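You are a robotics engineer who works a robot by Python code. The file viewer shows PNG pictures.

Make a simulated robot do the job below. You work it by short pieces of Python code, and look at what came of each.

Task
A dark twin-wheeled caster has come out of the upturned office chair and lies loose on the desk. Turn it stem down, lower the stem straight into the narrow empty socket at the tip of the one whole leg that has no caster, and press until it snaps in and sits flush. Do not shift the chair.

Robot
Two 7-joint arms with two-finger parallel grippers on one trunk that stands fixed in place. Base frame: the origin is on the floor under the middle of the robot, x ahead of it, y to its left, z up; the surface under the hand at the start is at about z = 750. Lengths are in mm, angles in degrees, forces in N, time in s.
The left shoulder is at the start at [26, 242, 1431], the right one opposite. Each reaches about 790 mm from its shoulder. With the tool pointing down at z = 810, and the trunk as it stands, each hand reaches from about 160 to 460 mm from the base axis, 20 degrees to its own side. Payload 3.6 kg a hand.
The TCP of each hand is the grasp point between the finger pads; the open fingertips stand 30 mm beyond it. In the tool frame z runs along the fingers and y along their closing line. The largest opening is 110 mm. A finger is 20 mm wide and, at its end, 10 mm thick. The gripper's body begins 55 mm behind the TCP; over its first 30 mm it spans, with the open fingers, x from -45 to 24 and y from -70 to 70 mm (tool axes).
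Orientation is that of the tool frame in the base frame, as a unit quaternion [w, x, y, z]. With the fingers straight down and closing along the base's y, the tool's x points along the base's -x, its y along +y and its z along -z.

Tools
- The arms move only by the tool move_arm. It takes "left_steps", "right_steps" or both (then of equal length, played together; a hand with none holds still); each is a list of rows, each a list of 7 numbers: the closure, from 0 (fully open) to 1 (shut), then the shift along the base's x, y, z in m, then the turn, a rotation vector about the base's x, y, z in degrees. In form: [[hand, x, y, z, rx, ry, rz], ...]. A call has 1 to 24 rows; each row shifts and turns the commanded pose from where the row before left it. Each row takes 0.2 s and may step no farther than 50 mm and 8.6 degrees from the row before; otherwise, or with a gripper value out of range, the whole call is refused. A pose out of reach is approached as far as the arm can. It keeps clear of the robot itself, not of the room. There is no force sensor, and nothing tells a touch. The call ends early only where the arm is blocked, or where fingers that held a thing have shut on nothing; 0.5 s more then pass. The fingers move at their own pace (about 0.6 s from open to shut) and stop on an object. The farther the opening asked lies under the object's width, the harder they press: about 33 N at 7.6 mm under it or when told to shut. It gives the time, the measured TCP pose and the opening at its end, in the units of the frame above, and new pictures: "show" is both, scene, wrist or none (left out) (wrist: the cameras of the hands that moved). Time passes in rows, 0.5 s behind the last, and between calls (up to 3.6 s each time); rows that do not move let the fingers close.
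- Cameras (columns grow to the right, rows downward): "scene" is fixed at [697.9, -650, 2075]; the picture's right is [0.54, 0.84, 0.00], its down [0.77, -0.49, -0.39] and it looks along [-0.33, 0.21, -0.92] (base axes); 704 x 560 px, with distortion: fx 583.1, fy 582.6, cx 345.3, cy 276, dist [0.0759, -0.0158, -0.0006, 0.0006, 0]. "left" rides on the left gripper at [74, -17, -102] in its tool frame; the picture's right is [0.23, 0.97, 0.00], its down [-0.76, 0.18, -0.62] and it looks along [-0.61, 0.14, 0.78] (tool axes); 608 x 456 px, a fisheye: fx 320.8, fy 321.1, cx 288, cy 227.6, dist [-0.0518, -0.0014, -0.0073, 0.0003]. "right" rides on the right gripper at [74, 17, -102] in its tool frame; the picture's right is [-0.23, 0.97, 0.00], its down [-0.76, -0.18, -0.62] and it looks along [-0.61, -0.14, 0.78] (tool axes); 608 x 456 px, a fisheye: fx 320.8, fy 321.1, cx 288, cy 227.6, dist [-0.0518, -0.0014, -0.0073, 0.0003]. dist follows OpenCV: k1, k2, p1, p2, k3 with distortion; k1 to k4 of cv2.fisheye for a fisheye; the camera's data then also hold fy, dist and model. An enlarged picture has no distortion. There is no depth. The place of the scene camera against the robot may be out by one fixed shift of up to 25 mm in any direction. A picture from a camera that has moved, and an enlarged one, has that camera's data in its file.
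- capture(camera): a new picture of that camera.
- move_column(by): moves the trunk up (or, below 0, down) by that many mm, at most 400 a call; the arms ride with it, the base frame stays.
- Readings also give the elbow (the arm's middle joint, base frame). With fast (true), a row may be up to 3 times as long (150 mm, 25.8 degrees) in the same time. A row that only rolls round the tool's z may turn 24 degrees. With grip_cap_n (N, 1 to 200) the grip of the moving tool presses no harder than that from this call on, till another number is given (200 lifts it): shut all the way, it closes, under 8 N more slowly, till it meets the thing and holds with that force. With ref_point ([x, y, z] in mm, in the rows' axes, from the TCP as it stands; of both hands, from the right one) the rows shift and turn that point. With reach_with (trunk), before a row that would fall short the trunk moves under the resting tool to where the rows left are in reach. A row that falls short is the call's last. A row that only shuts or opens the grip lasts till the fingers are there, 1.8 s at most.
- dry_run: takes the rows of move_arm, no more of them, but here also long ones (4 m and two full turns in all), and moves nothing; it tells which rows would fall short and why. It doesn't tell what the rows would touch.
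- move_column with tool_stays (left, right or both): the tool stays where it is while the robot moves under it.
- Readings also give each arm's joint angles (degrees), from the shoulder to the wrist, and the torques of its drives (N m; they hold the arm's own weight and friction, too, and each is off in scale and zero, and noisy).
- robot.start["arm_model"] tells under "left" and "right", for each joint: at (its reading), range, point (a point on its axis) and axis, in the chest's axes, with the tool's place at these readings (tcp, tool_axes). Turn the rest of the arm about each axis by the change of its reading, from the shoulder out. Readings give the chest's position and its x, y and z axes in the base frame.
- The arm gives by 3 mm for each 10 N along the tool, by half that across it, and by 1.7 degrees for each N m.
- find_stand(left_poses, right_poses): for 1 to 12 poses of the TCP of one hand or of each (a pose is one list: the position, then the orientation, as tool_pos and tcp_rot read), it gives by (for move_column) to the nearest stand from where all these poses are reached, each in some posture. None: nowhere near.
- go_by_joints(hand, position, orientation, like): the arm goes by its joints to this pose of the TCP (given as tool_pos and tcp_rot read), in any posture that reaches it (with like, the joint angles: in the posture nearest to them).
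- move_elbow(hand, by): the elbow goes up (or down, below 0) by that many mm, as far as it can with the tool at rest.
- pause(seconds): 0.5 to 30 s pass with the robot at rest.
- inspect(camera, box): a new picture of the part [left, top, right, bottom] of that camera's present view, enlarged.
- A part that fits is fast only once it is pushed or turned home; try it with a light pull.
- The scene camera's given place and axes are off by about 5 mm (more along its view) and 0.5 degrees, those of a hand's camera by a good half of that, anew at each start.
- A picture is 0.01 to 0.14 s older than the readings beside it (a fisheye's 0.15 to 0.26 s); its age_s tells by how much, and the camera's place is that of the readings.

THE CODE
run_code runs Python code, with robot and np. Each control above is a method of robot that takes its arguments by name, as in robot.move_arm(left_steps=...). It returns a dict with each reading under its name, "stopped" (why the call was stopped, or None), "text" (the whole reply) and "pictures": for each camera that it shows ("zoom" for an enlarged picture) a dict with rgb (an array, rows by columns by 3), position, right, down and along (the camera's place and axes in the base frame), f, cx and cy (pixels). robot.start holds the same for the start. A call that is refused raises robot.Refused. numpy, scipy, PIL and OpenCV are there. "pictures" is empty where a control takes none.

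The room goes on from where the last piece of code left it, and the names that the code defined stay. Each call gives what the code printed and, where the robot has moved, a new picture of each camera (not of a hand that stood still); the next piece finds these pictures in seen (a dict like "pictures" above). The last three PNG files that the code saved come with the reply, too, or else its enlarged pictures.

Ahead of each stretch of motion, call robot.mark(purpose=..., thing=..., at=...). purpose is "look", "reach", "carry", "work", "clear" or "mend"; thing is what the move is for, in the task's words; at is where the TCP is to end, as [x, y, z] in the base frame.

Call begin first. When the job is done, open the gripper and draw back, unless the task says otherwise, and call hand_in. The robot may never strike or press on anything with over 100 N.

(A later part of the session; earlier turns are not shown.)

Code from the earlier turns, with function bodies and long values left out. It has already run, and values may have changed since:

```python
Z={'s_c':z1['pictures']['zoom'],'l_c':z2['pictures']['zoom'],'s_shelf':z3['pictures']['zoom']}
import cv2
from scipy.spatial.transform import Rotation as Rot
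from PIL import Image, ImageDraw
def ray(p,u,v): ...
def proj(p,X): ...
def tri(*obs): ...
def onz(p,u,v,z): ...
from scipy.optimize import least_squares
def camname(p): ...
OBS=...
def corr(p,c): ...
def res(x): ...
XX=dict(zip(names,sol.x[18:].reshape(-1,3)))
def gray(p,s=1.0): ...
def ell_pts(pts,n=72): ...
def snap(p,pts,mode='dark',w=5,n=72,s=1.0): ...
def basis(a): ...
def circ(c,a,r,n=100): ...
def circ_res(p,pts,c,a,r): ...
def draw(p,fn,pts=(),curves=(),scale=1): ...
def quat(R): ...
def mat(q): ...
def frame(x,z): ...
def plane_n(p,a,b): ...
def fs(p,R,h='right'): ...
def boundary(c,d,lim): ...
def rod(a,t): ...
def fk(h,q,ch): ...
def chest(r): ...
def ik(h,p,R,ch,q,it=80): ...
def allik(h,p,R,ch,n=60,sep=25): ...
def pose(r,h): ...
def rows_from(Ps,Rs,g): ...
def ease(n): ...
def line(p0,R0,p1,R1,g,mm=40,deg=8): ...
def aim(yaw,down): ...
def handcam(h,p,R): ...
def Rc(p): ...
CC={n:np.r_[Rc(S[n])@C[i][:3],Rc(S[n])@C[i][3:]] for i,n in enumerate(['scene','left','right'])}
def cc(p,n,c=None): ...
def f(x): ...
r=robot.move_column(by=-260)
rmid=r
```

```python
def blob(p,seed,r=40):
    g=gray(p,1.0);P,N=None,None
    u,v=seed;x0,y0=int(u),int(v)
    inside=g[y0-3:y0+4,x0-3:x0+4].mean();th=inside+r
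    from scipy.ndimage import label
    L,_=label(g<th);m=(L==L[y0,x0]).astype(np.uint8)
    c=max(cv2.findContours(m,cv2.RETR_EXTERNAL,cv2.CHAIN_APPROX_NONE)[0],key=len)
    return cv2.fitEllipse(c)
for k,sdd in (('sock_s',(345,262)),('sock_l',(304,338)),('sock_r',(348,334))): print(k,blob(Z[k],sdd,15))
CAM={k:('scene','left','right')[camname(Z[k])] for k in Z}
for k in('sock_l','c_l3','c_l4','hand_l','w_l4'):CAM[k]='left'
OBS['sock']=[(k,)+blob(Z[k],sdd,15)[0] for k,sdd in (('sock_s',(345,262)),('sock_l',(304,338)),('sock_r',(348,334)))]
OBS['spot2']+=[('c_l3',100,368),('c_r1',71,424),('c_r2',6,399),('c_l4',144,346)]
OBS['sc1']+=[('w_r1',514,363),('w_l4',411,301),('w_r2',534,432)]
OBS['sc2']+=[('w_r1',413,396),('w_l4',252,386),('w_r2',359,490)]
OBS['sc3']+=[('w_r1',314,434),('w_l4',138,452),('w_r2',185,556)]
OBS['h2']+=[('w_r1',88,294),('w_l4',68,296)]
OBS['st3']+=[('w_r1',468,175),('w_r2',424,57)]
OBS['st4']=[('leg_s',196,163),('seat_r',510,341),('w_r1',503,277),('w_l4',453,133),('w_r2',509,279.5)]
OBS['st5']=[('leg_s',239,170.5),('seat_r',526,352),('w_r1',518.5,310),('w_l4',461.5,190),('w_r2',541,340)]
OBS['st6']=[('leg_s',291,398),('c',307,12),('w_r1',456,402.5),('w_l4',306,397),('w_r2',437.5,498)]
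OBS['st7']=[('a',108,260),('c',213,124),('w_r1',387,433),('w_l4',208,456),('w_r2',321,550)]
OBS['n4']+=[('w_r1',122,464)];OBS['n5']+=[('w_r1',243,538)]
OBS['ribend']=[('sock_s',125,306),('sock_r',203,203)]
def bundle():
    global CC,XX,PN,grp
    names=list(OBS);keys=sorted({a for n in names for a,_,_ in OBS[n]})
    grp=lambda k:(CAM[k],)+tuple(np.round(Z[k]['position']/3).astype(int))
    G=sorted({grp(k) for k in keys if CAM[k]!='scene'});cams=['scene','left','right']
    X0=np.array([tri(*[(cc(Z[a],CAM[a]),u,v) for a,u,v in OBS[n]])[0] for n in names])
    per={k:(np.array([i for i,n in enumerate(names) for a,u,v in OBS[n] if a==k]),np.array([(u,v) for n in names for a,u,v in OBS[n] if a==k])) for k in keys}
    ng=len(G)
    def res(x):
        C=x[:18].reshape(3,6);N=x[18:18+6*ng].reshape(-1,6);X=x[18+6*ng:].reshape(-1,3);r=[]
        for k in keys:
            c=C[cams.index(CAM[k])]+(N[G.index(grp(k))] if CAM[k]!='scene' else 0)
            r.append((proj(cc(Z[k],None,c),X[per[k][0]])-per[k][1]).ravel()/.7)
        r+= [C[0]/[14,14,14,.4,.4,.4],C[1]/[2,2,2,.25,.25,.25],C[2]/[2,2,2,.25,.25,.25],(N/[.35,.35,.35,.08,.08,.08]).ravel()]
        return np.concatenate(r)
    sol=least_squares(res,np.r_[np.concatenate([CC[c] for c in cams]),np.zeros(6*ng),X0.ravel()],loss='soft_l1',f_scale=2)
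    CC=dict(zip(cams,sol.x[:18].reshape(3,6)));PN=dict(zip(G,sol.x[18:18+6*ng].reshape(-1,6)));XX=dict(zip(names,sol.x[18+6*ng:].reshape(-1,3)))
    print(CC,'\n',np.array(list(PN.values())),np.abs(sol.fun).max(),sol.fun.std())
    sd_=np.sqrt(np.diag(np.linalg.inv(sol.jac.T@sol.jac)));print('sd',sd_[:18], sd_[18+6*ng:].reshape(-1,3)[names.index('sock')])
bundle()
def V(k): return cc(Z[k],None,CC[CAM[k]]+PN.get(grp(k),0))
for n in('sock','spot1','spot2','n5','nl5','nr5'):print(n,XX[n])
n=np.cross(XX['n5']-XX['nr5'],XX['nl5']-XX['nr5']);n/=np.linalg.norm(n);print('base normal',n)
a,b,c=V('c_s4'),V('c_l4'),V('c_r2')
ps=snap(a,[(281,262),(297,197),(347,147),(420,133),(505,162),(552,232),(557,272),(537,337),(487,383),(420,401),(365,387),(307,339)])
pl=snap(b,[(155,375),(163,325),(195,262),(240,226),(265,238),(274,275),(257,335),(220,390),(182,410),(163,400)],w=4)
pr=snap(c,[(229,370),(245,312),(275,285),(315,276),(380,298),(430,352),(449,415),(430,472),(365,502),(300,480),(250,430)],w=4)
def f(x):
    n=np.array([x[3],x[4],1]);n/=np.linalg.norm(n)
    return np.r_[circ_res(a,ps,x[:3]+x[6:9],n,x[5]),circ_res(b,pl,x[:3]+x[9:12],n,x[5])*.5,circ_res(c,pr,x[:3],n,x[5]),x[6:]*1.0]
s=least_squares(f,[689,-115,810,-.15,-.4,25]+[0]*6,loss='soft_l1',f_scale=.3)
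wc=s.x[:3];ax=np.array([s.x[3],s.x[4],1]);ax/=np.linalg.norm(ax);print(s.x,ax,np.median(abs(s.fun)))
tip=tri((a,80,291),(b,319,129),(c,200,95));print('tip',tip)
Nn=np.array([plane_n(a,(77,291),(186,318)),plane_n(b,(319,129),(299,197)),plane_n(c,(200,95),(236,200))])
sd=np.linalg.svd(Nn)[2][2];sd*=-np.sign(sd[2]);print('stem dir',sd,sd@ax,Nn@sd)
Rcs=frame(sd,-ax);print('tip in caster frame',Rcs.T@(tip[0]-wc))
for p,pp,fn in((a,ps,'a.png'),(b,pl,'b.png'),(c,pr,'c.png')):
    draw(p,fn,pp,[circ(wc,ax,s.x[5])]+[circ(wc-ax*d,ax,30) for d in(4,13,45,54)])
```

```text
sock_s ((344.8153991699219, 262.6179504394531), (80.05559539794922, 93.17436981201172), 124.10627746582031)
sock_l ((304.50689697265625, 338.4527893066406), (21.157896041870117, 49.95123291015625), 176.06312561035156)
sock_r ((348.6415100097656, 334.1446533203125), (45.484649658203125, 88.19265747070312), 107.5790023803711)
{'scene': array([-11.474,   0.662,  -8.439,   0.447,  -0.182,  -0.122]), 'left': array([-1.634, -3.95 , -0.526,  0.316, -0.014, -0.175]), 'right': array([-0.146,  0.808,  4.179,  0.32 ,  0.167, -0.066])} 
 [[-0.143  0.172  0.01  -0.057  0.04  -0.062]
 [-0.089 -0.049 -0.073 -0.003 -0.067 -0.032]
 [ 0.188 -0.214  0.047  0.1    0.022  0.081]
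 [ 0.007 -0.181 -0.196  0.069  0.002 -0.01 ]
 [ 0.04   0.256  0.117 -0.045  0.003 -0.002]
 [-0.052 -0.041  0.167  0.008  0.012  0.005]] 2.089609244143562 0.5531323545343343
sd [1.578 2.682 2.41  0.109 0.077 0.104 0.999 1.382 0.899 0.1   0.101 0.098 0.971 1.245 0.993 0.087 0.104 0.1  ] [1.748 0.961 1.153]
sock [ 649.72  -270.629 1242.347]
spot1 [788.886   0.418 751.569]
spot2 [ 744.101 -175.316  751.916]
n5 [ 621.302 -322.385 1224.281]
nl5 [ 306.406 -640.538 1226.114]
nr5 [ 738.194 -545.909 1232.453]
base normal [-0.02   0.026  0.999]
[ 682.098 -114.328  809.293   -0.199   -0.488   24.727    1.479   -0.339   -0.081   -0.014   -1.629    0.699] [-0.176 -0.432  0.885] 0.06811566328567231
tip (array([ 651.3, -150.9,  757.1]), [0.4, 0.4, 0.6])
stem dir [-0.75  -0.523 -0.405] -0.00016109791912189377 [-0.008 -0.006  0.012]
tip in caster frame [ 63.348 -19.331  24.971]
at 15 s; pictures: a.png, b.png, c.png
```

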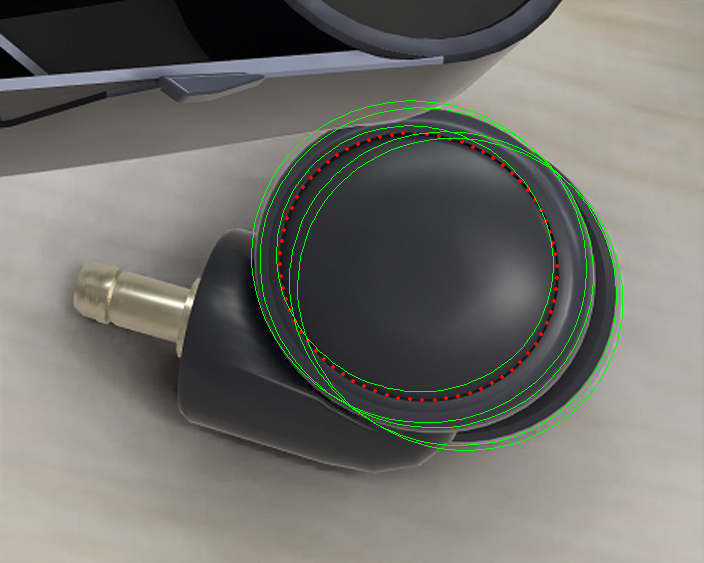

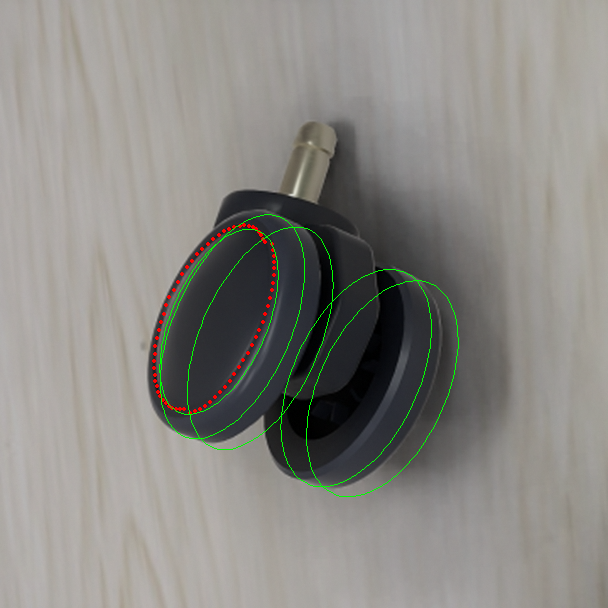

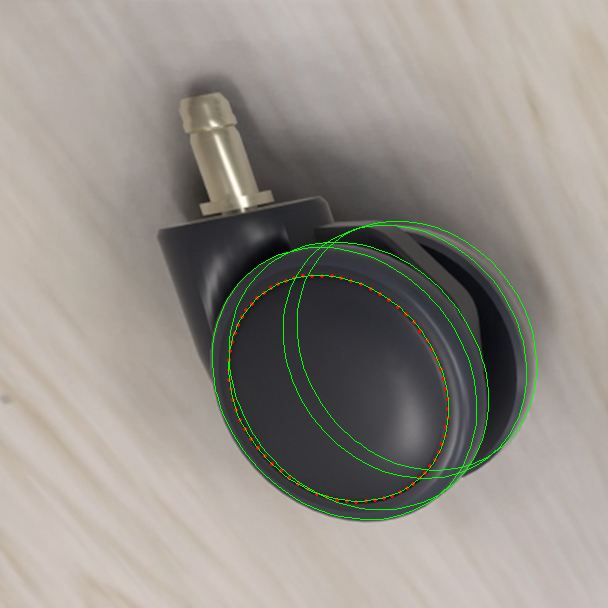

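```python
def bez(P,t):
    P=[np.array(p,float) for p in P]
    while len(P)>1:P=[a+(b-a)*t for a,b in zip(P[:-1],P[1:])]
    return P[0]
def curve(P,R0,R1,g0,g1,n,rt=lambda s:s):
    T=np.linspace(0,1,400);Q=np.array([bez(P,t) for t in T]);L=np.r_[0,np.cumsum(np.linalg.norm(np.diff(Q,axis=0),axis=1))]
    s=ease(n);t=np.interp(s*L[-1],L,T);rv=Rot.from_matrix(R1@R0.T).as_rotvec()
    Ps=[bez(P,x) for x in t];Rs=[Rot.from_rotvec(rv*rt(x)).as_matrix()@R0 for x in s]
    return rows_from(Ps,Rs,g0+(g1-g0)*s[1:]),Ps,Rs
def grasp_pose(wc,Rcs,pitch=9):
    R=Rot.from_rotvec(Rcs[:,1]*np.radians(pitch)).as_matrix()@Rcs
    ft=wc+Rcs@np.array([3.5,-4,25+19.5]);return ft-30*R[:,2],R
pg,Rg=grasp_pose(wc,Rcs);print(pg,Rg)
p,R=pose(rmid,'right');p1=np.array([632,-130,880.])
rows,Ps,Rs=curve([p,[520,-112,915],p1],R,Rg,0,.22,11)
print(np.array(Ps).round());print(robot.dry_run(right_steps=rows)['text'])
q=np.array(rmid['right_joint angles'])
for P_,R_ in zip(Ps,Rs):
    q,ok=ik('right',P_,R_,chest(rmid),q);pts=fk('right',q,chest(rmid))[2];print(ok,q.round(),pts[3].round(),pts[5].round())
```

```text
[ 688.156 -110.221  795.693] [[-0.768 -0.638  0.056]
 [-0.585  0.735  0.345]
 [-0.261  0.232 -0.937]]
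[[ 515. -125. 1140.]
 [ 515. -124. 1127.]
 [ 516. -123. 1102.]
 [ 520. -122. 1069.]
 [ 524. -120. 1037.]
 [ 532. -120. 1006.]
 [ 542. -120.  975.]
 [ 555. -120.  945.]
 [ 574. -122.  919.]
 [ 598. -125.  897.]
 [ 620. -128.  884.]
 [ 632. -130.  880.]]
every row is in reach
True [ 111.   37.  -79.   92.  143. -109.   52.] [ 337. -404. 1228.] [ 506. -188. 1320.]
True [ 109.   37.  -79.   93.  141. -108.   52.] [ 338. -406. 1220.] [ 507. -187. 1307.]
True [ 106.   38.  -79.   95.  137. -105.   51.] [ 339. -408. 1205.] [ 508. -186. 1281.]
True [ 102.   38.  -79.   96.  132. -101.   49.] [ 340. -410. 1185.] [ 511. -185. 1248.]
True [ 98.  38. -79.  96. 128. -98.  47.] [ 340. -409. 1166.] [ 515. -184. 1216.]
True [ 94.  37. -79.  95. 123. -95.  45.] [ 341. -407. 1148.] [ 522. -184. 1184.]
True [ 90.  36. -79.  92. 119. -93.  42.] [ 343. -401. 1130.] [ 532. -184. 1153.]
True [ 86.  34. -79.  87. 116. -90.  37.] [ 345. -393. 1114.] [ 546. -185. 1124.]
True [ 84.  32. -79.  81. 114. -88.  32.] [ 348. -380. 1099.] [ 564. -187. 1097.]
True [ 82.  28. -78.  71. 113. -87.  26.] [ 354. -361. 1089.] [ 587. -190. 1075.]
True [ 81.  24. -77.  62. 113. -87.  20.] [ 361. -341. 1085.] [ 609. -194. 1063.]
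True [ 82.  21. -76.  56. 113. -87.  16.] [ 365. -328. 1084.] [ 621. -196. 1058.]
at 15 s; pictures: scene
```

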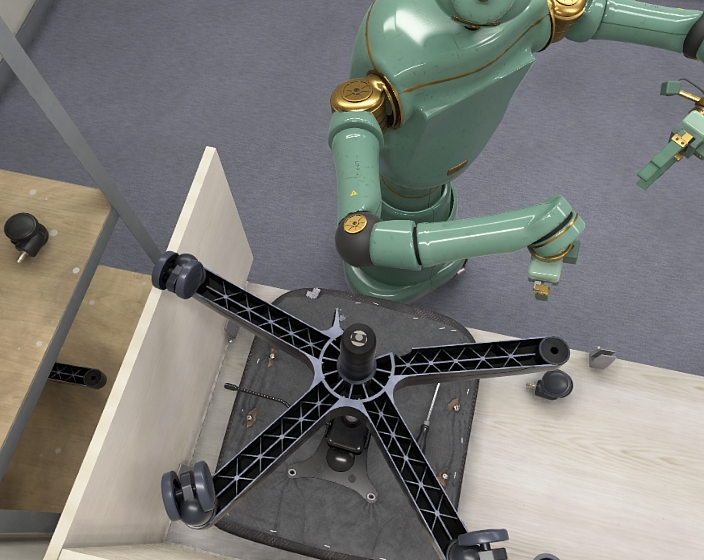

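```python
robot.mark(purpose='reach',thing='loose caster',at=p1.tolist())
r=robot.move_arm(right_steps=rows);print(r['stopped'],r['right_tool_pos'],r['right_elbow'],r['right_joint angles'],r['chest position'])
if r['stopped'] is None and r['right_elbow'][2]<1200:
    r=robot.move_column(by=-140,tool_stays='right')
print(r['text'])
```

```text
None [632.9, -132.0, 878.5] [368.1, -330.2, 1083.3] [81.5, 21.4, -76.1, 56.0, 113.4, -87.2, 16.7] [59.3, -0.6, 1171.6]
clock: 20.5
left_tool_pos: [481.6, 135.5, 1030.4]
left_tcp_rot: [0.031, -0.064, 0.885, -0.461]
left_opening: 110.0
left_joint angles: [88.7, 55.5, -41.5, 120.7, -90.2, 83.5, -131.3]
left_joint torques: [11.5, 0.91, 6.84, -1.29, 0.27, -0.63, -0.05]
left_elbow: [320.7, 487.4, 979.7]
right_tool_pos: [634.2, -129.8, 880.3]
right_tcp_rot: [0.086, -0.328, 0.928, 0.153]
right_opening: 85.7
right_joint angles: [103.4, 32.9, -75.3, 82.3, 125.6, -100.8, 40.9]
right_joint torques: [17.67, 0.04, 8.1, 0.34, 0.36, 0.25, -0.08]
right_elbow: [410.2, -390.1, 1005.9]
trunk travel left (down, up): [-144.0, 619.0]
chest position: [116.0, -0.1, 1031.3]
chest axes: [[0.9473, 0.0, -0.3205], [0.0, 1.0, -0.0001], [0.3205, 0.0001, 0.9473]]
at 20 s; pictures: scene, right, left
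```

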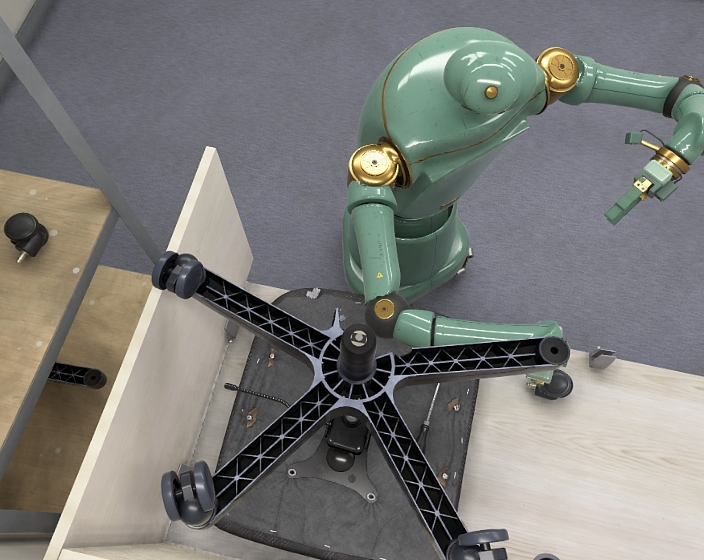

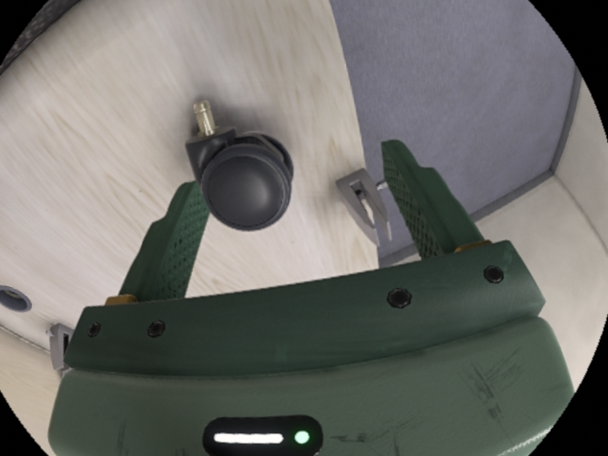

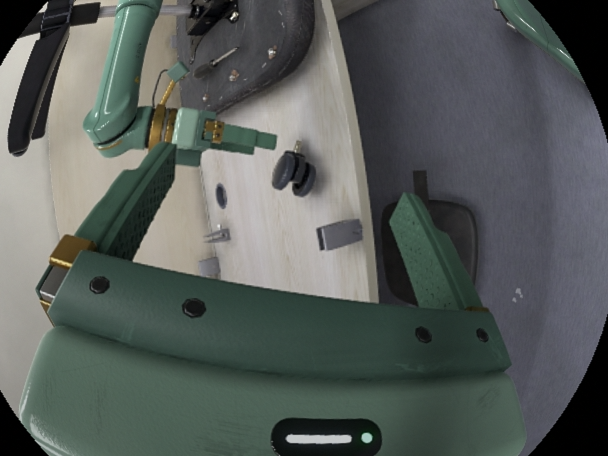

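```python
rpre=r
def zoom(k,cam,box):
    Z[k]=robot.inspect(camera=cam,box=[int(v) for v in box])['pictures']['zoom'];CAM[k]=cam;return Z[k]
zoom('c_r5','right',[165,90,315,240]);zoom('c_l5','left',[240,115,330,205]);zoom('w_r5','right',[60,60,440,310]);
```

```text
at 20 s; pictures: 237_zoom.png, 238_zoom.png, 239_zoom.png
```

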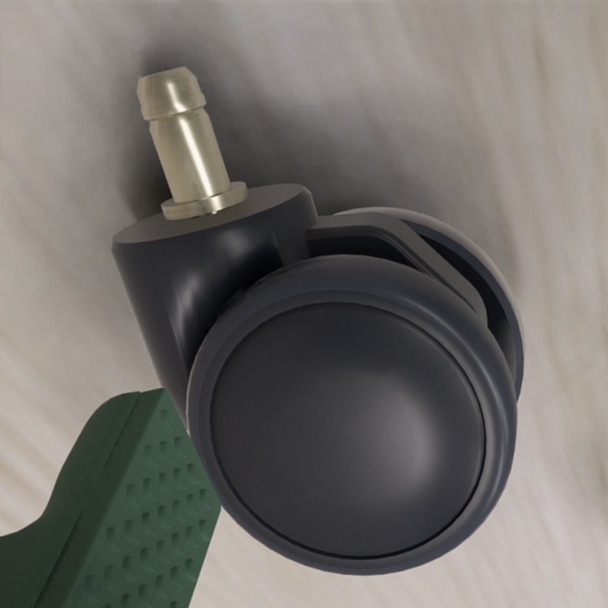

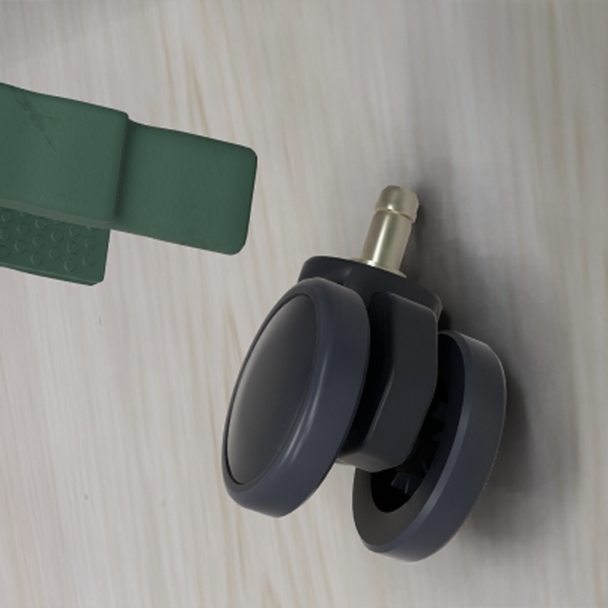

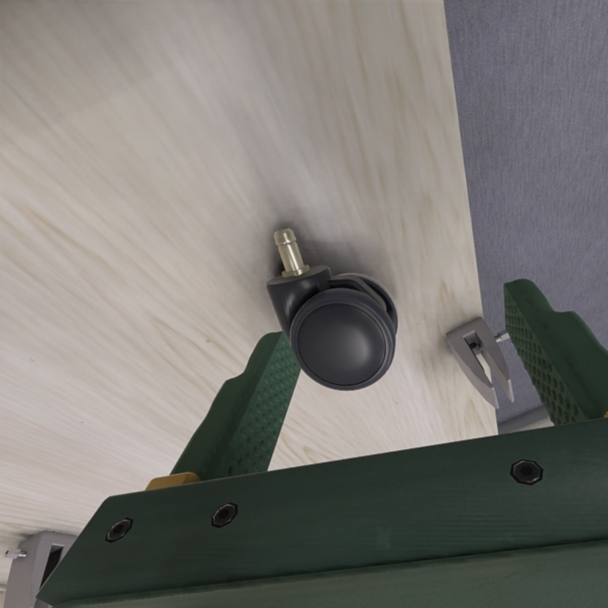

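```python
OBS['spot2']+=[('w_r5',30,368)] if np.linalg.norm(proj(V('w_r5'),XX['spot2'])[0]-[30,368])<8 else [('w_r5',208,340)]
print(proj(V('w_r5'),[XX['spot2'],XX['spot1']]),proj(V('c_l5'),[XX['spot2'],XX['spot1']]))
def pix_res(p,pts,c,a,r):
    u,v=basis(a);K=np.array([[p['f'],0,p['cx']],[0,p['f'],p['cy']],[0,0,1]])
    H=K@Rc(p)@np.c_[u*r,v*r,c-p['position']];Hi=np.linalg.inv(H);Q=Hi.T@np.diag([1,1,-1.])@Hi
    x=np.c_[pts,np.ones(len(pts))];g=x@Q
    return (g*x).sum(1)/(2*np.linalg.norm(g[:,:2],axis=1))
b,c=V('c_l5'),V('c_r5')
pr=snap(c,[(209,420),(222,362),(265,319),(335,302),(405,320),(460,370),(485,440),(468,505),(420,546),(360,559),(285,538),(230,487)],w=4)
pl=snap(b,[(226,455),(238,390),(265,330),(300,294),(315,305),(315,345),(298,410),(270,462),(243,485),(230,477)],w=3)
def f(x):
    n=np.array([x[3],x[4],1]);n/=np.linalg.norm(n)
    return np.r_[pix_res(b,pl,x[:3]+x[6:9],n,x[5]),pix_res(c,pr,x[:3],n,x[5]),x[6:]*3.0]
s=least_squares(f,[683,-115,810,-.15,-.4,25]+[0]*3,loss='soft_l1',f_scale=.7)
wc=s.x[:3];ax=np.array([s.x[3],s.x[4],1]);ax/=np.linalg.norm(ax);print(s.x,ax,np.median(abs(s.fun)))
tip=tri((b,401,191),(c,161,73));print('tip',tip)
n1,n2=plane_n(b,(401,191),(380,260)),plane_n(c,(161,73),(203,195))
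sd=np.cross(n1,n2);sd/=np.linalg.norm(sd);sd*=-np.sign(sd[2]);print('stem dir',sd,sd@ax)
Rcs=frame(sd,-ax);print('tip in caster frame',Rcs.T@(tip[0]-wc));print(Rcs)
def inplane(p,u,v,wc,Rcs,d=25):
    o,dd=ray(p,u,v);n=Rcs[:,2];X=o+dd*((wc+n*d-o)@n)/(dd@n);return Rcs.T@(X-wc)
def finger(p,R,op):
    out=[]
    for sg in(-1,1):
        out.append(p+np.array([[10,sg*op/2,-20],[10,sg*op/2,30],[-10,sg*op/2,30],[-10,sg*op/2,-20]])@R.T)
        out.append(p+np.array([[10,sg*op/2,30],[10,sg*(op/2+10),30],[-10,sg*(op/2+10),30],[-10,sg*op/2,30]])@R.T)
    return out
p,R=pose(rpre,'right')
for v_,pp,fn in((b,pl,'b.png'),(c,pr,'c.png'),(V('w_r5'),[],'a.png')):
    draw(v_,fn,pp,[circ(wc,ax,s.x[5])]+[circ(wc-ax*d,ax,30) for d in(12,38,48)]+finger(p,R,85.7))
pg,Rg=grasp_pose(wc,Rcs);print(pg,np.concatenate(finger(pg,Rg,85.7))[:,2].min())
```

```text
[[209.219 341.347]
 [397.419 403.55 ]] [[268.201 408.835]
 [543.89  940.024]]
[ 682.011 -115.454  810.606   -0.193   -0.489   24.656    0.07     0.017    0.03 ] [-0.171 -0.433  0.885] 0.28877662827205175
tip (array([ 651.5, -151.5,  756.8]), [0.2, 0.2])
stem dir [-0.749 -0.519 -0.412] -0.012918529493173162
tip in caster frame [ 63.397 -19.646  26.834]
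[[-0.751 -0.638  0.171]
 [-0.524  0.733  0.433]
 [-0.401  0.235 -0.885]]
[ 687.994 -111.329  796.978] 753.8432179736055
at 20 s; pictures: b.png, c.png, a.png
```

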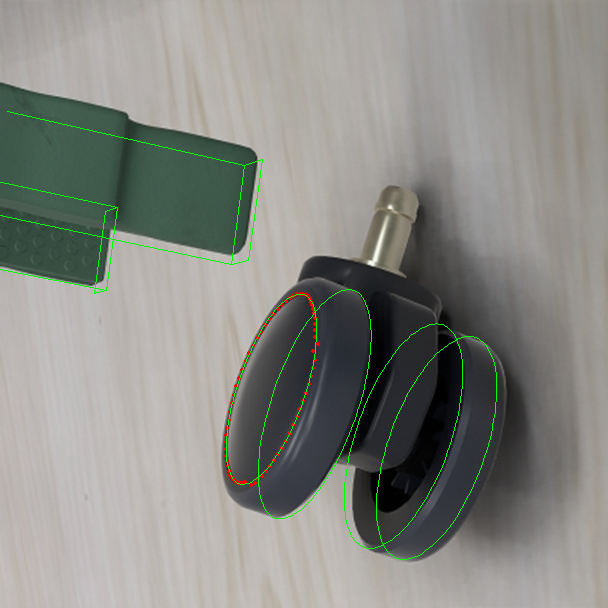

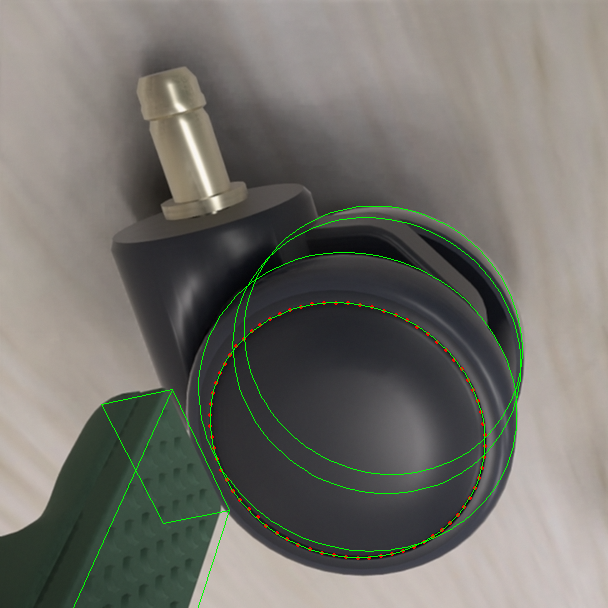

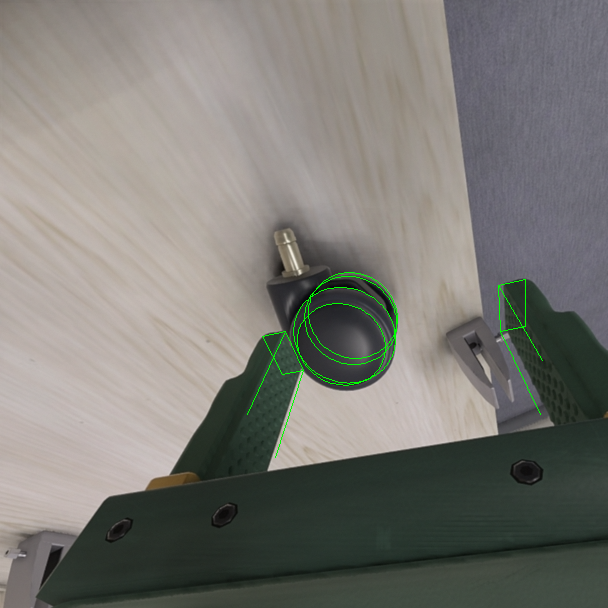

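```python
def path_rows(Q,R0,R1,g0,g1,s,rt=lambda s:s):
    Q=np.array(Q);L=np.r_[0,np.cumsum(np.linalg.norm(np.diff(Q,axis=0),axis=1))]
    Ps=np.c_[[np.interp(s*L[-1],L,Q[:,i]) for i in range(3)]].T
    rv=Rot.from_matrix(R1@R0.T).as_rotvec();Rs=[Rot.from_rotvec(rv*rt(x)).as_matrix()@R0 for x in s]
    return rows_from(Ps,Rs,g0+(g1-g0)*s[1:]),Ps,Rs
Rg=Rot.from_rotvec(Rcs[:,1]*np.radians(9)).as_matrix()@Rcs
pg=wc+Rcs@np.array([5,-4.2,46])-30*Rg[:,2];zg=Rg[:,2]
p,R=pose(rpre,'right')
Q=[bez([p,pg-88*zg,pg-58*zg],t) for t in np.linspace(0,1,50)]+[pg-2.5*zg]
rows,Ps,Rs=path_rows(Q,R,Rg,.22,.22,ease(11),rt=lambda s:min(1,2*s))
print(((Ps-pg)@Rg).round());t=robot.dry_run(right_steps=rows)['text'];print(t)
if t.startswith('every'):
    robot.mark(purpose='reach',thing='loose caster',at=pg.tolist())
    r=robot.move_arm(right_steps=rows);print(r['text']);p,R=pose(r,'right');print('err tool',Rg.T@(p-pg),np.degrees(Rot.from_matrix(Rg.T@R).as_rotvec()))
    zoom('c_r6','right',[150,10,470,330]);zoom('c_l6','left',[240,115,330,205]);
```

```text
[[ 29.  41. -89.]
 [ 26.  36. -89.]
 [ 20.  28. -88.]
 [ 13.  18. -85.]
 [  6.   8. -79.]
 [  1.   2. -69.]
 [  0.  -0. -57.]
 [  0.   0. -44.]
 [ -0.  -0. -31.]
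 [ -0.  -0. -18.]
 [ -0.  -0.  -8.]
 [ -0.  -0.  -2.]]
every row is in reach
clock: 23.1
left_tool_pos: [481.4, 135.6, 1029.1]
left_tcp_rot: [0.03, -0.063, 0.885, -0.461]
left_opening: 110.0
left_joint angles: [88.4, 55.7, -41.5, 120.8, -90.1, 83.4, -131.5]
left_joint torques: [11.43, 1.24, 6.67, -1.52, 0.35, -0.69, -0.08]
left_elbow: [319.7, 489.3, 981.3]
right_tool_pos: [685.2, -114.2, 795.4]
right_tcp_rot: [0.083, -0.333, 0.926, 0.156]
right_opening: 85.7
right_joint angles: [95.5, 21.6, -74.0, 60.9, 116.9, -94.7, 25.1]
right_joint torques: [18.23, 0.02, 6.81, 1.78, 0.32, 0.37, -0.04]
right_elbow: [426.8, -331.8, 966.1]
right joints allow a turn about the tool's z of: [170.0, -200.0]
trunk travel left (down, up): [-144.0, 619.0]
chest position: [115.0, 0.9, 1032.0]
chest axes: [[0.9475, -0.0001, -0.3196], [0.0, 1.0, -0.0002], [0.3196, 0.0001, 0.9475]]
err tool [ 2.989 -0.495 -1.371] [ 0.003  0.087 -0.382]
at 23 s; pictures: scene, right, 242_zoom.png, 243_zoom.png
```

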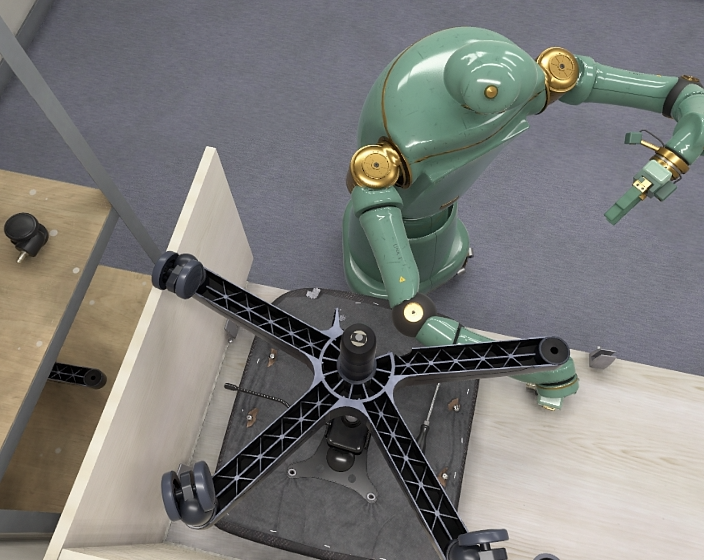

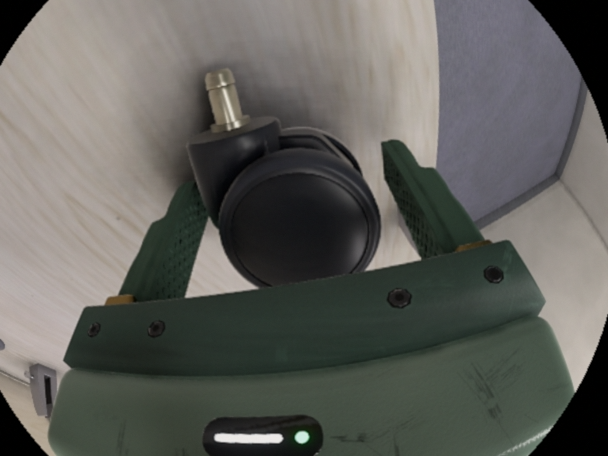

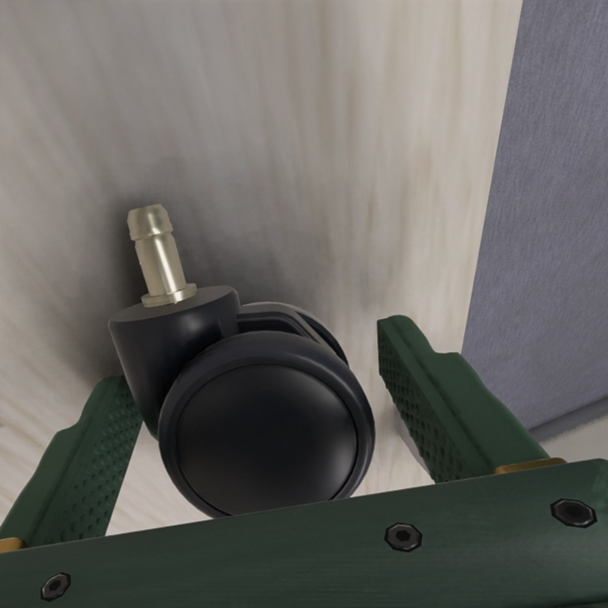

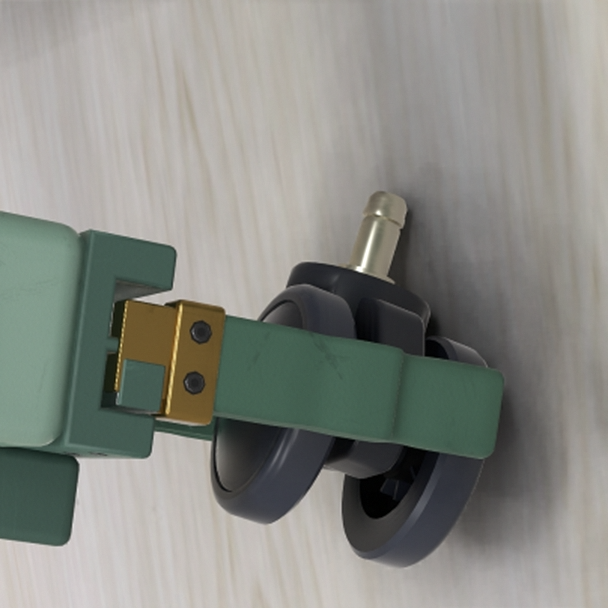

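```python
d=Rg@np.array([-2.8,.4,1.3])/1000
robot.mark(purpose='reach',thing='loose caster',at=pg.tolist())
r=robot.move_arm(right_steps=[[.29]+d.tolist()+[0,0,0],[.35,0,0,0,0,0,0],[1,0,0,0,0,0,0]]);print(r['text']);rgr=r
zoom('c_r7','right',[150,10,470,330]);zoom('c_l7','left',[240,115,330,205]);
```

```text
clock: 24.4
left_tool_pos: [481.5, 135.5, 1029.1]
left_tcp_rot: [0.03, -0.063, 0.885, -0.461]
left_opening: 110.0
left_joint angles: [88.4, 55.7, -41.5, 120.8, -90.1, 83.4, -131.5]
left_joint torques: [11.64, 1.26, 6.8, -1.28, 0.32, -0.67, -0.06]
left_elbow: [319.7, 489.3, 981.3]
right_tool_pos: [687.2, -111.4, 795.2]
right_tcp_rot: [0.083, -0.331, 0.927, 0.159]
right_opening: 66.7
right_joint angles: [95.4, 21.0, -73.8, 59.9, 116.8, -94.4, 24.7]
right_joint torques: [19.57, -0.61, 7.0, 1.25, 0.43, 0.27, -0.11]
right_elbow: [428.9, -327.1, 965.5]
right joints allow a turn about the tool's z of: [170.0, -200.0]
trunk travel left (down, up): [-144.0, 619.0]
chest position: [115.1, 0.9, 1032.0]
chest axes: [[0.9475, 0.0, -0.3197], [0.0, 1.0, -0.0001], [0.3197, 0.0001, 0.9475]]
at 24 s; pictures: scene, right, 246_zoom.png, 247_zoom.png
```

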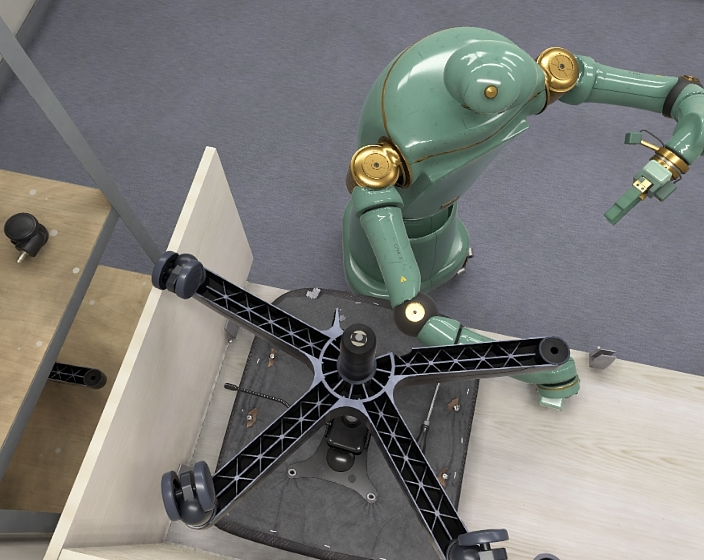

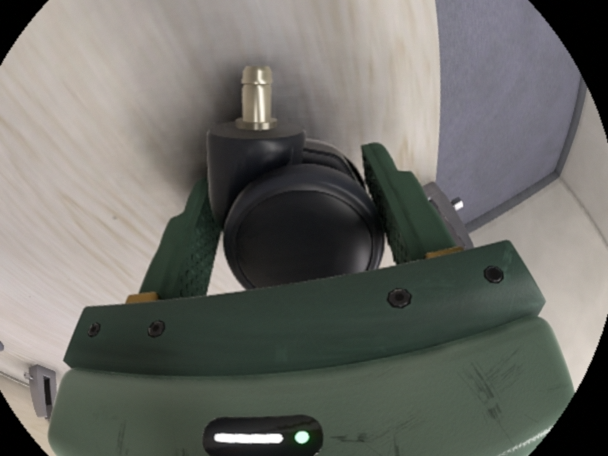

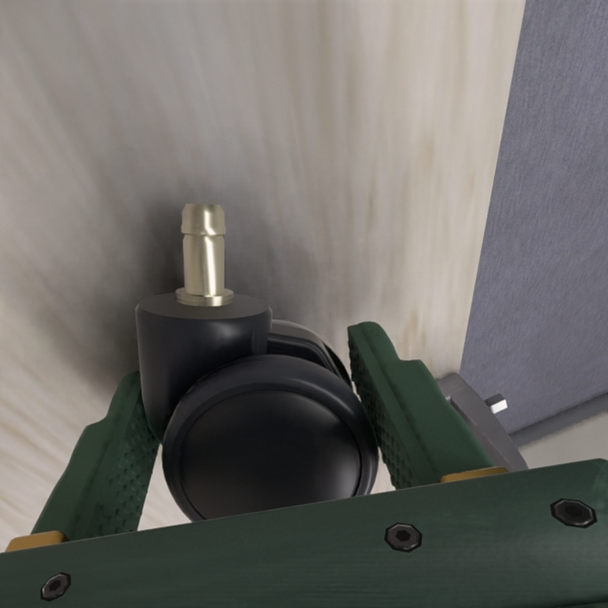

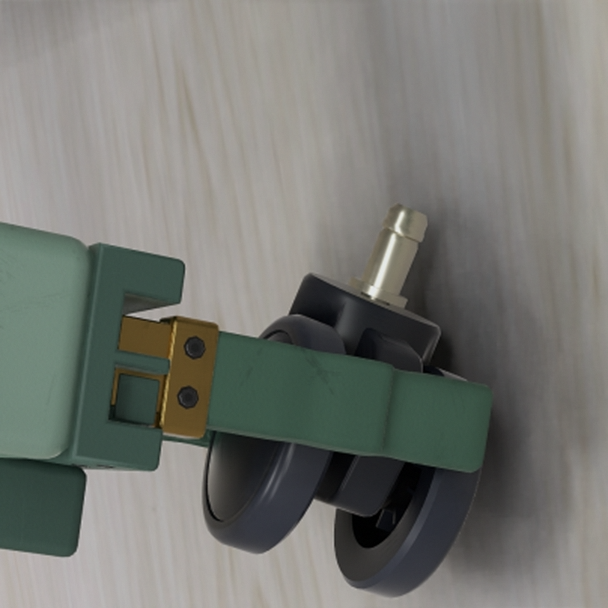

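```python
def fit_caster(kr,kl,ring_r,ring_l,tip_r,root_r,tip_l,root_l,rr,cut=True):
    b,c=V(kl),V(kr);p,R=pose(rr,'right')
    tip=tri((b,*tip_l),(c,*tip_r));n1,n2=plane_n(b,tip_l,root_l),plane_n(c,tip_r,root_r)
    sd=np.cross(n1,n2);sd/=np.linalg.norm(sd);sd*=np.sign(sd@R[:,0])
    pr=np.array(ring_r,float);pl=np.array(ring_l,float)
    def f(x):
        n=R@np.array([x[3],x[4],1]);n/=np.linalg.norm(n);cw=p+R@x[:3]
        return np.r_[pix_res(b,pl,cw,n,24.66),pix_res(c,pr,cw,n,24.66),(n@sd)*100]
    s=least_squares(f,[-5,4,-15,0,0]);n=np.array([s.x[3],s.x[4],1]);n/=np.linalg.norm(n)
    print('tip',R.T@(tip[0]-p),tip[1],'stem',R.T@sd,'ring',s.x[:3],'axle',n,'res',s.fun.std())
    print('top wheel',s.x[:3]+n*7,'mid',s.x[:3]+n*26.5,'low wheel',s.x[:3]+n*46)
fit_caster('c_r7','c_l7',[(179,460),(188,425),(215,400),(262,388),(310,395),(345,420),(361,460),(355,490),(185,490),(200,512)],[(208,505),(209,470),(215,443),(218,521),(232,519),(262,338),(280,330)],(203,207),(205,297),(412,209),(378,296),rgr)
old=Z['c_r7']['rgb'].astype(int)
zoom('c_r7b','right',[150,10,470,330]);zoom('c_r7c','right',[180,130,280,260]);zoom('c_r7d','right',[330,130,430,280]);
```

```text
tip [55.126  0.911 20.25 ] [0.3, 0.3] stem [0.957 0.247 0.151] ring [ -5.507   4.564 -16.772] axle [-0.164  0.01   0.986] res 1.1450497687501993
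top wheel [-6.653  4.636 -9.867] mid [-9.848  4.836  9.369] low wheel [-13.042   5.036  28.604]
at 24 s; pictures: 249_zoom.png, 250_zoom.png, 251_zoom.png
```

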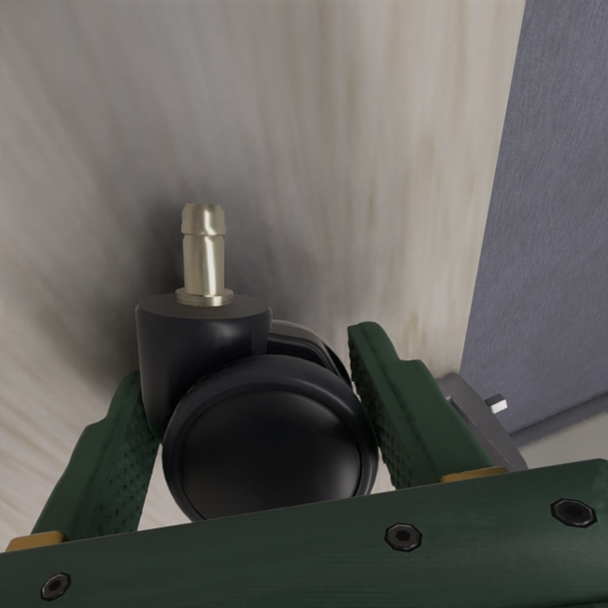

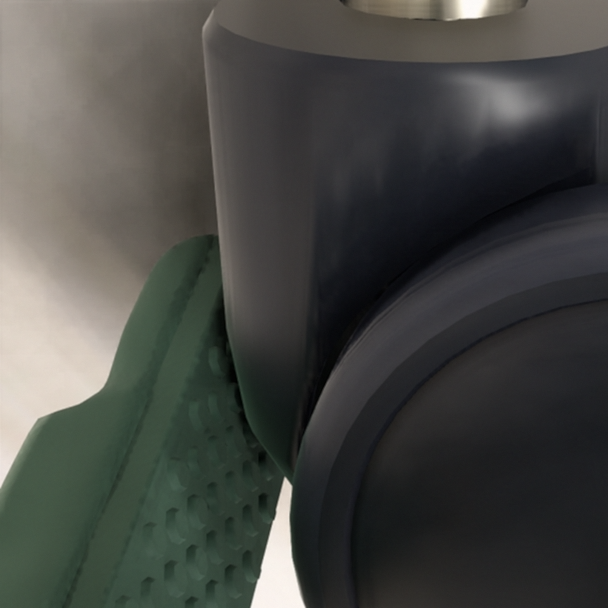

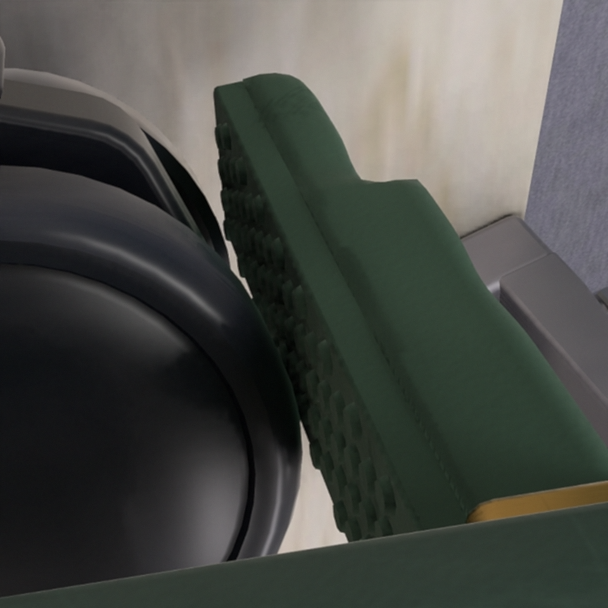

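```python
c=V('c_r5')
print('rib near edge',[inplane(c,u,v,wc,Rcs,20.5).round(1) for u,v in((312,231),(370,226),(398,235),(440,275),(480,315),(487,330))])
print('boss sil',[inplane(c,u,v,wc,Rcs,26.5).round(1) for u,v in((112,245),(140,325),(164,388),(203,200),(204,207),(210,214),(172,110))])
b=V('c_l5')
print('rib corner',tri((c,395,233),(b,389,312)),tri((c,484,320),(b,391,372)))
print('rib from left',[inplane(b,u,v,wc,Rcs,20.5).round(1) for u,v in((372,292),(389,312),(391,372),(362,450))])
p,R=pose(rgr,'right');c=V('c_r7')
R2=frame(R@[.957,.247,.151],R@[-.164,.01,.986]);w2=p+R@[-5.5,4.56,-16.77]
for k,pts,d in(('c_r7d',((0,122),(90,140),(125,153),(165,200)),20.5),('c_r7c',((203,35),(215,200),(227,330),(246,415),(288,480)),26.5)):
    for u,v in pts:
        x=inplane(V(k),u,v,w2,R2,d);print(k,x.round(1),'tool',(R.T@(w2+R2@x-p)).round(1))
zoom('t1','left',[280,160,320,205]);
im=Z['t1']['rgb'].astype(float);Image.fromarray((255*(im/255)**.5).astype(np.uint8)).save('a.png')
im=Z['c_l5']['rgb'].astype(float);Image.fromarray((255*(im/255)**.5).astype(np.uint8)).crop((200,250,540,590)).resize((680,680),Image.LANCZOS).save('b.png')
im=Z['c_r7d']['rgb'].astype(float);Image.fromarray((255*(im/255)**.5).astype(np.uint8)).save('c.png')
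```

```text
rib near edge [array([32.5, -0.4, 20.5]), array([31.1, 10.2, 20.5]), array([28.4, 14.7, 20.5]), array([19.7, 20.4, 20.5]), array([10.9, 25.8, 20.5]), array([ 7.8, 26.4, 20.5])]
boss sil [array([ 37. , -39.9,  26.5]), array([ 21.2, -40.6,  26.5]), array([  7.9, -40.8,  26.5]), array([ 41.1, -20. ,  26.5]), array([ 39.9, -20.3,  26.5]), array([ 38.4, -19.6,  26.5]), array([ 57.1, -19.9,  26.5])]
rib corner (array([ 655.9, -111.1,  785.2]), [1.6, 1.6]) (array([660.8, -93.1, 795.9]), [0.1, 0.1])
rib from left [array([32.6, -3.5, 20.5]), array([26.5, 11.1, 20.5]), array([10.6, 23. , 20.5]), array([-9.2, 19.2, 20.5])]
c_r7d [30.8 -1.1 20.5] tool [20.9 11.3  8.3]
c_r7d [29.4  8.1 20.5] tool [17.3 19.8  7.6]
c_r7d [28.2 11.7 20.5] tool [15.3 23.1  7.3]
c_r7d [23.4 16.4 20.5] tool [ 9.6 26.4  6.3]
c_r7c [ 35.7 -40.4  26.5] tool [ 34.1 -25.5  17. ]
c_r7c [ 20.8 -40.8  26.5] tool [ 20.  -29.6  14.7]
c_r7c [  7.8 -41.   26.5] tool [  7.5 -33.   12.6]
c_r7c [ -1.4 -40.   26.5] tool [ -1.5 -34.2  11.2]
c_r7c [ -8.7 -36.3  26.5] tool [ -9.4 -32.5   9.8]
at 24 s; pictures: a.png, b.png, c.png
```

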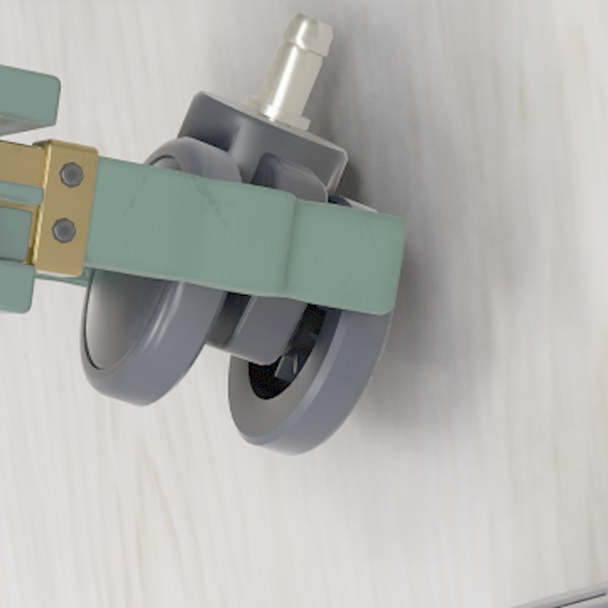

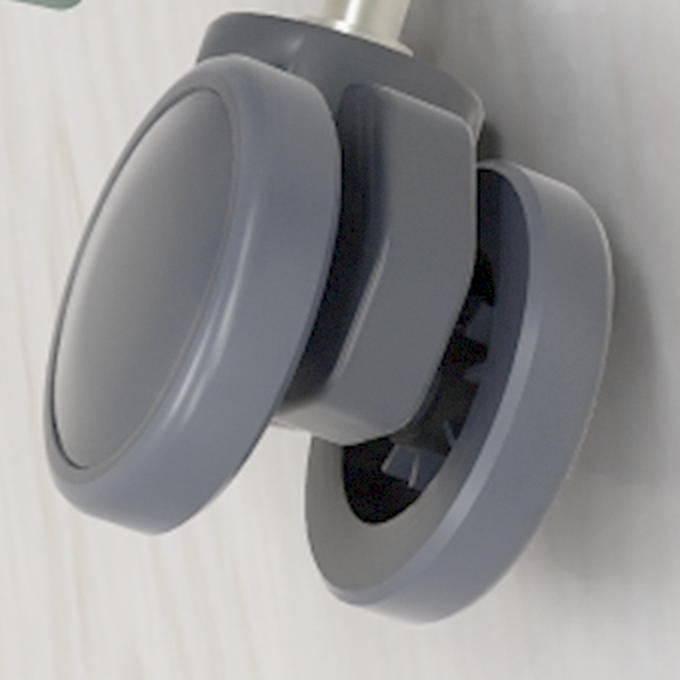

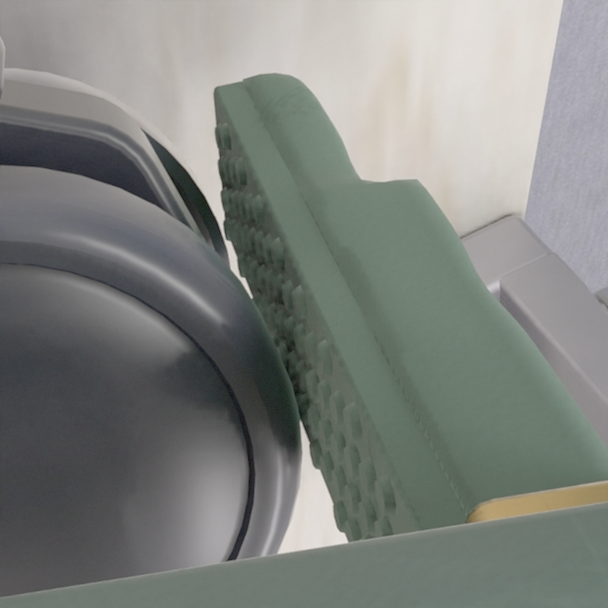

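```python
robot.mark(purpose='carry',thing='caster',at=[683,-111,825])
r=robot.move_arm(right_steps=[[1,0,0,.005,0,0,0],[1,-.001,0,.009,0,0,0],[1,-.002,0,.010,0,0,0],[1,-.001,0,.006,0,0,0]]);print(r['text']);rlift=r
zoom('c_r8','right',[150,10,470,330]);zoom('c_l8','left',[220,115,310,205]);
```

```text
clock: 25.7
left_tool_pos: [481.5, 135.5, 1029.0]
left_tcp_rot: [0.028, -0.064, 0.885, -0.461]
left_opening: 110.0
left_joint angles: [88.4, 55.7, -41.5, 120.8, -90.1, 83.4, -131.5]
left_joint torques: [12.01, 1.19, 6.73, -1.25, 0.34, -0.64, -0.05]
left_elbow: [319.7, 489.3, 981.3]
right_tool_pos: [684.1, -109.6, 825.6]
right_tcp_rot: [0.083, -0.331, 0.927, 0.159]
right_opening: 66.7
right_joint angles: [98.4, 21.6, -73.6, 61.8, 119.7, -97.8, 28.2]
right_joint torques: [19.77, -0.6, 7.51, 1.58, 0.45, 0.27, -0.05]
right_elbow: [433.6, -330.1, 981.1]
right joints allow a turn about the tool's z of: [170.0, -210.0]
trunk travel left (down, up): [-144.0, 619.0]
chest position: [115.1, 0.8, 1032.0]
chest axes: [[0.9475, 0.0, -0.3197], [0.0, 1.0, 0.0], [0.3197, 0.0, 0.9475]]
at 26 s; pictures: scene, right, 254_zoom.png, 255_zoom.png
```

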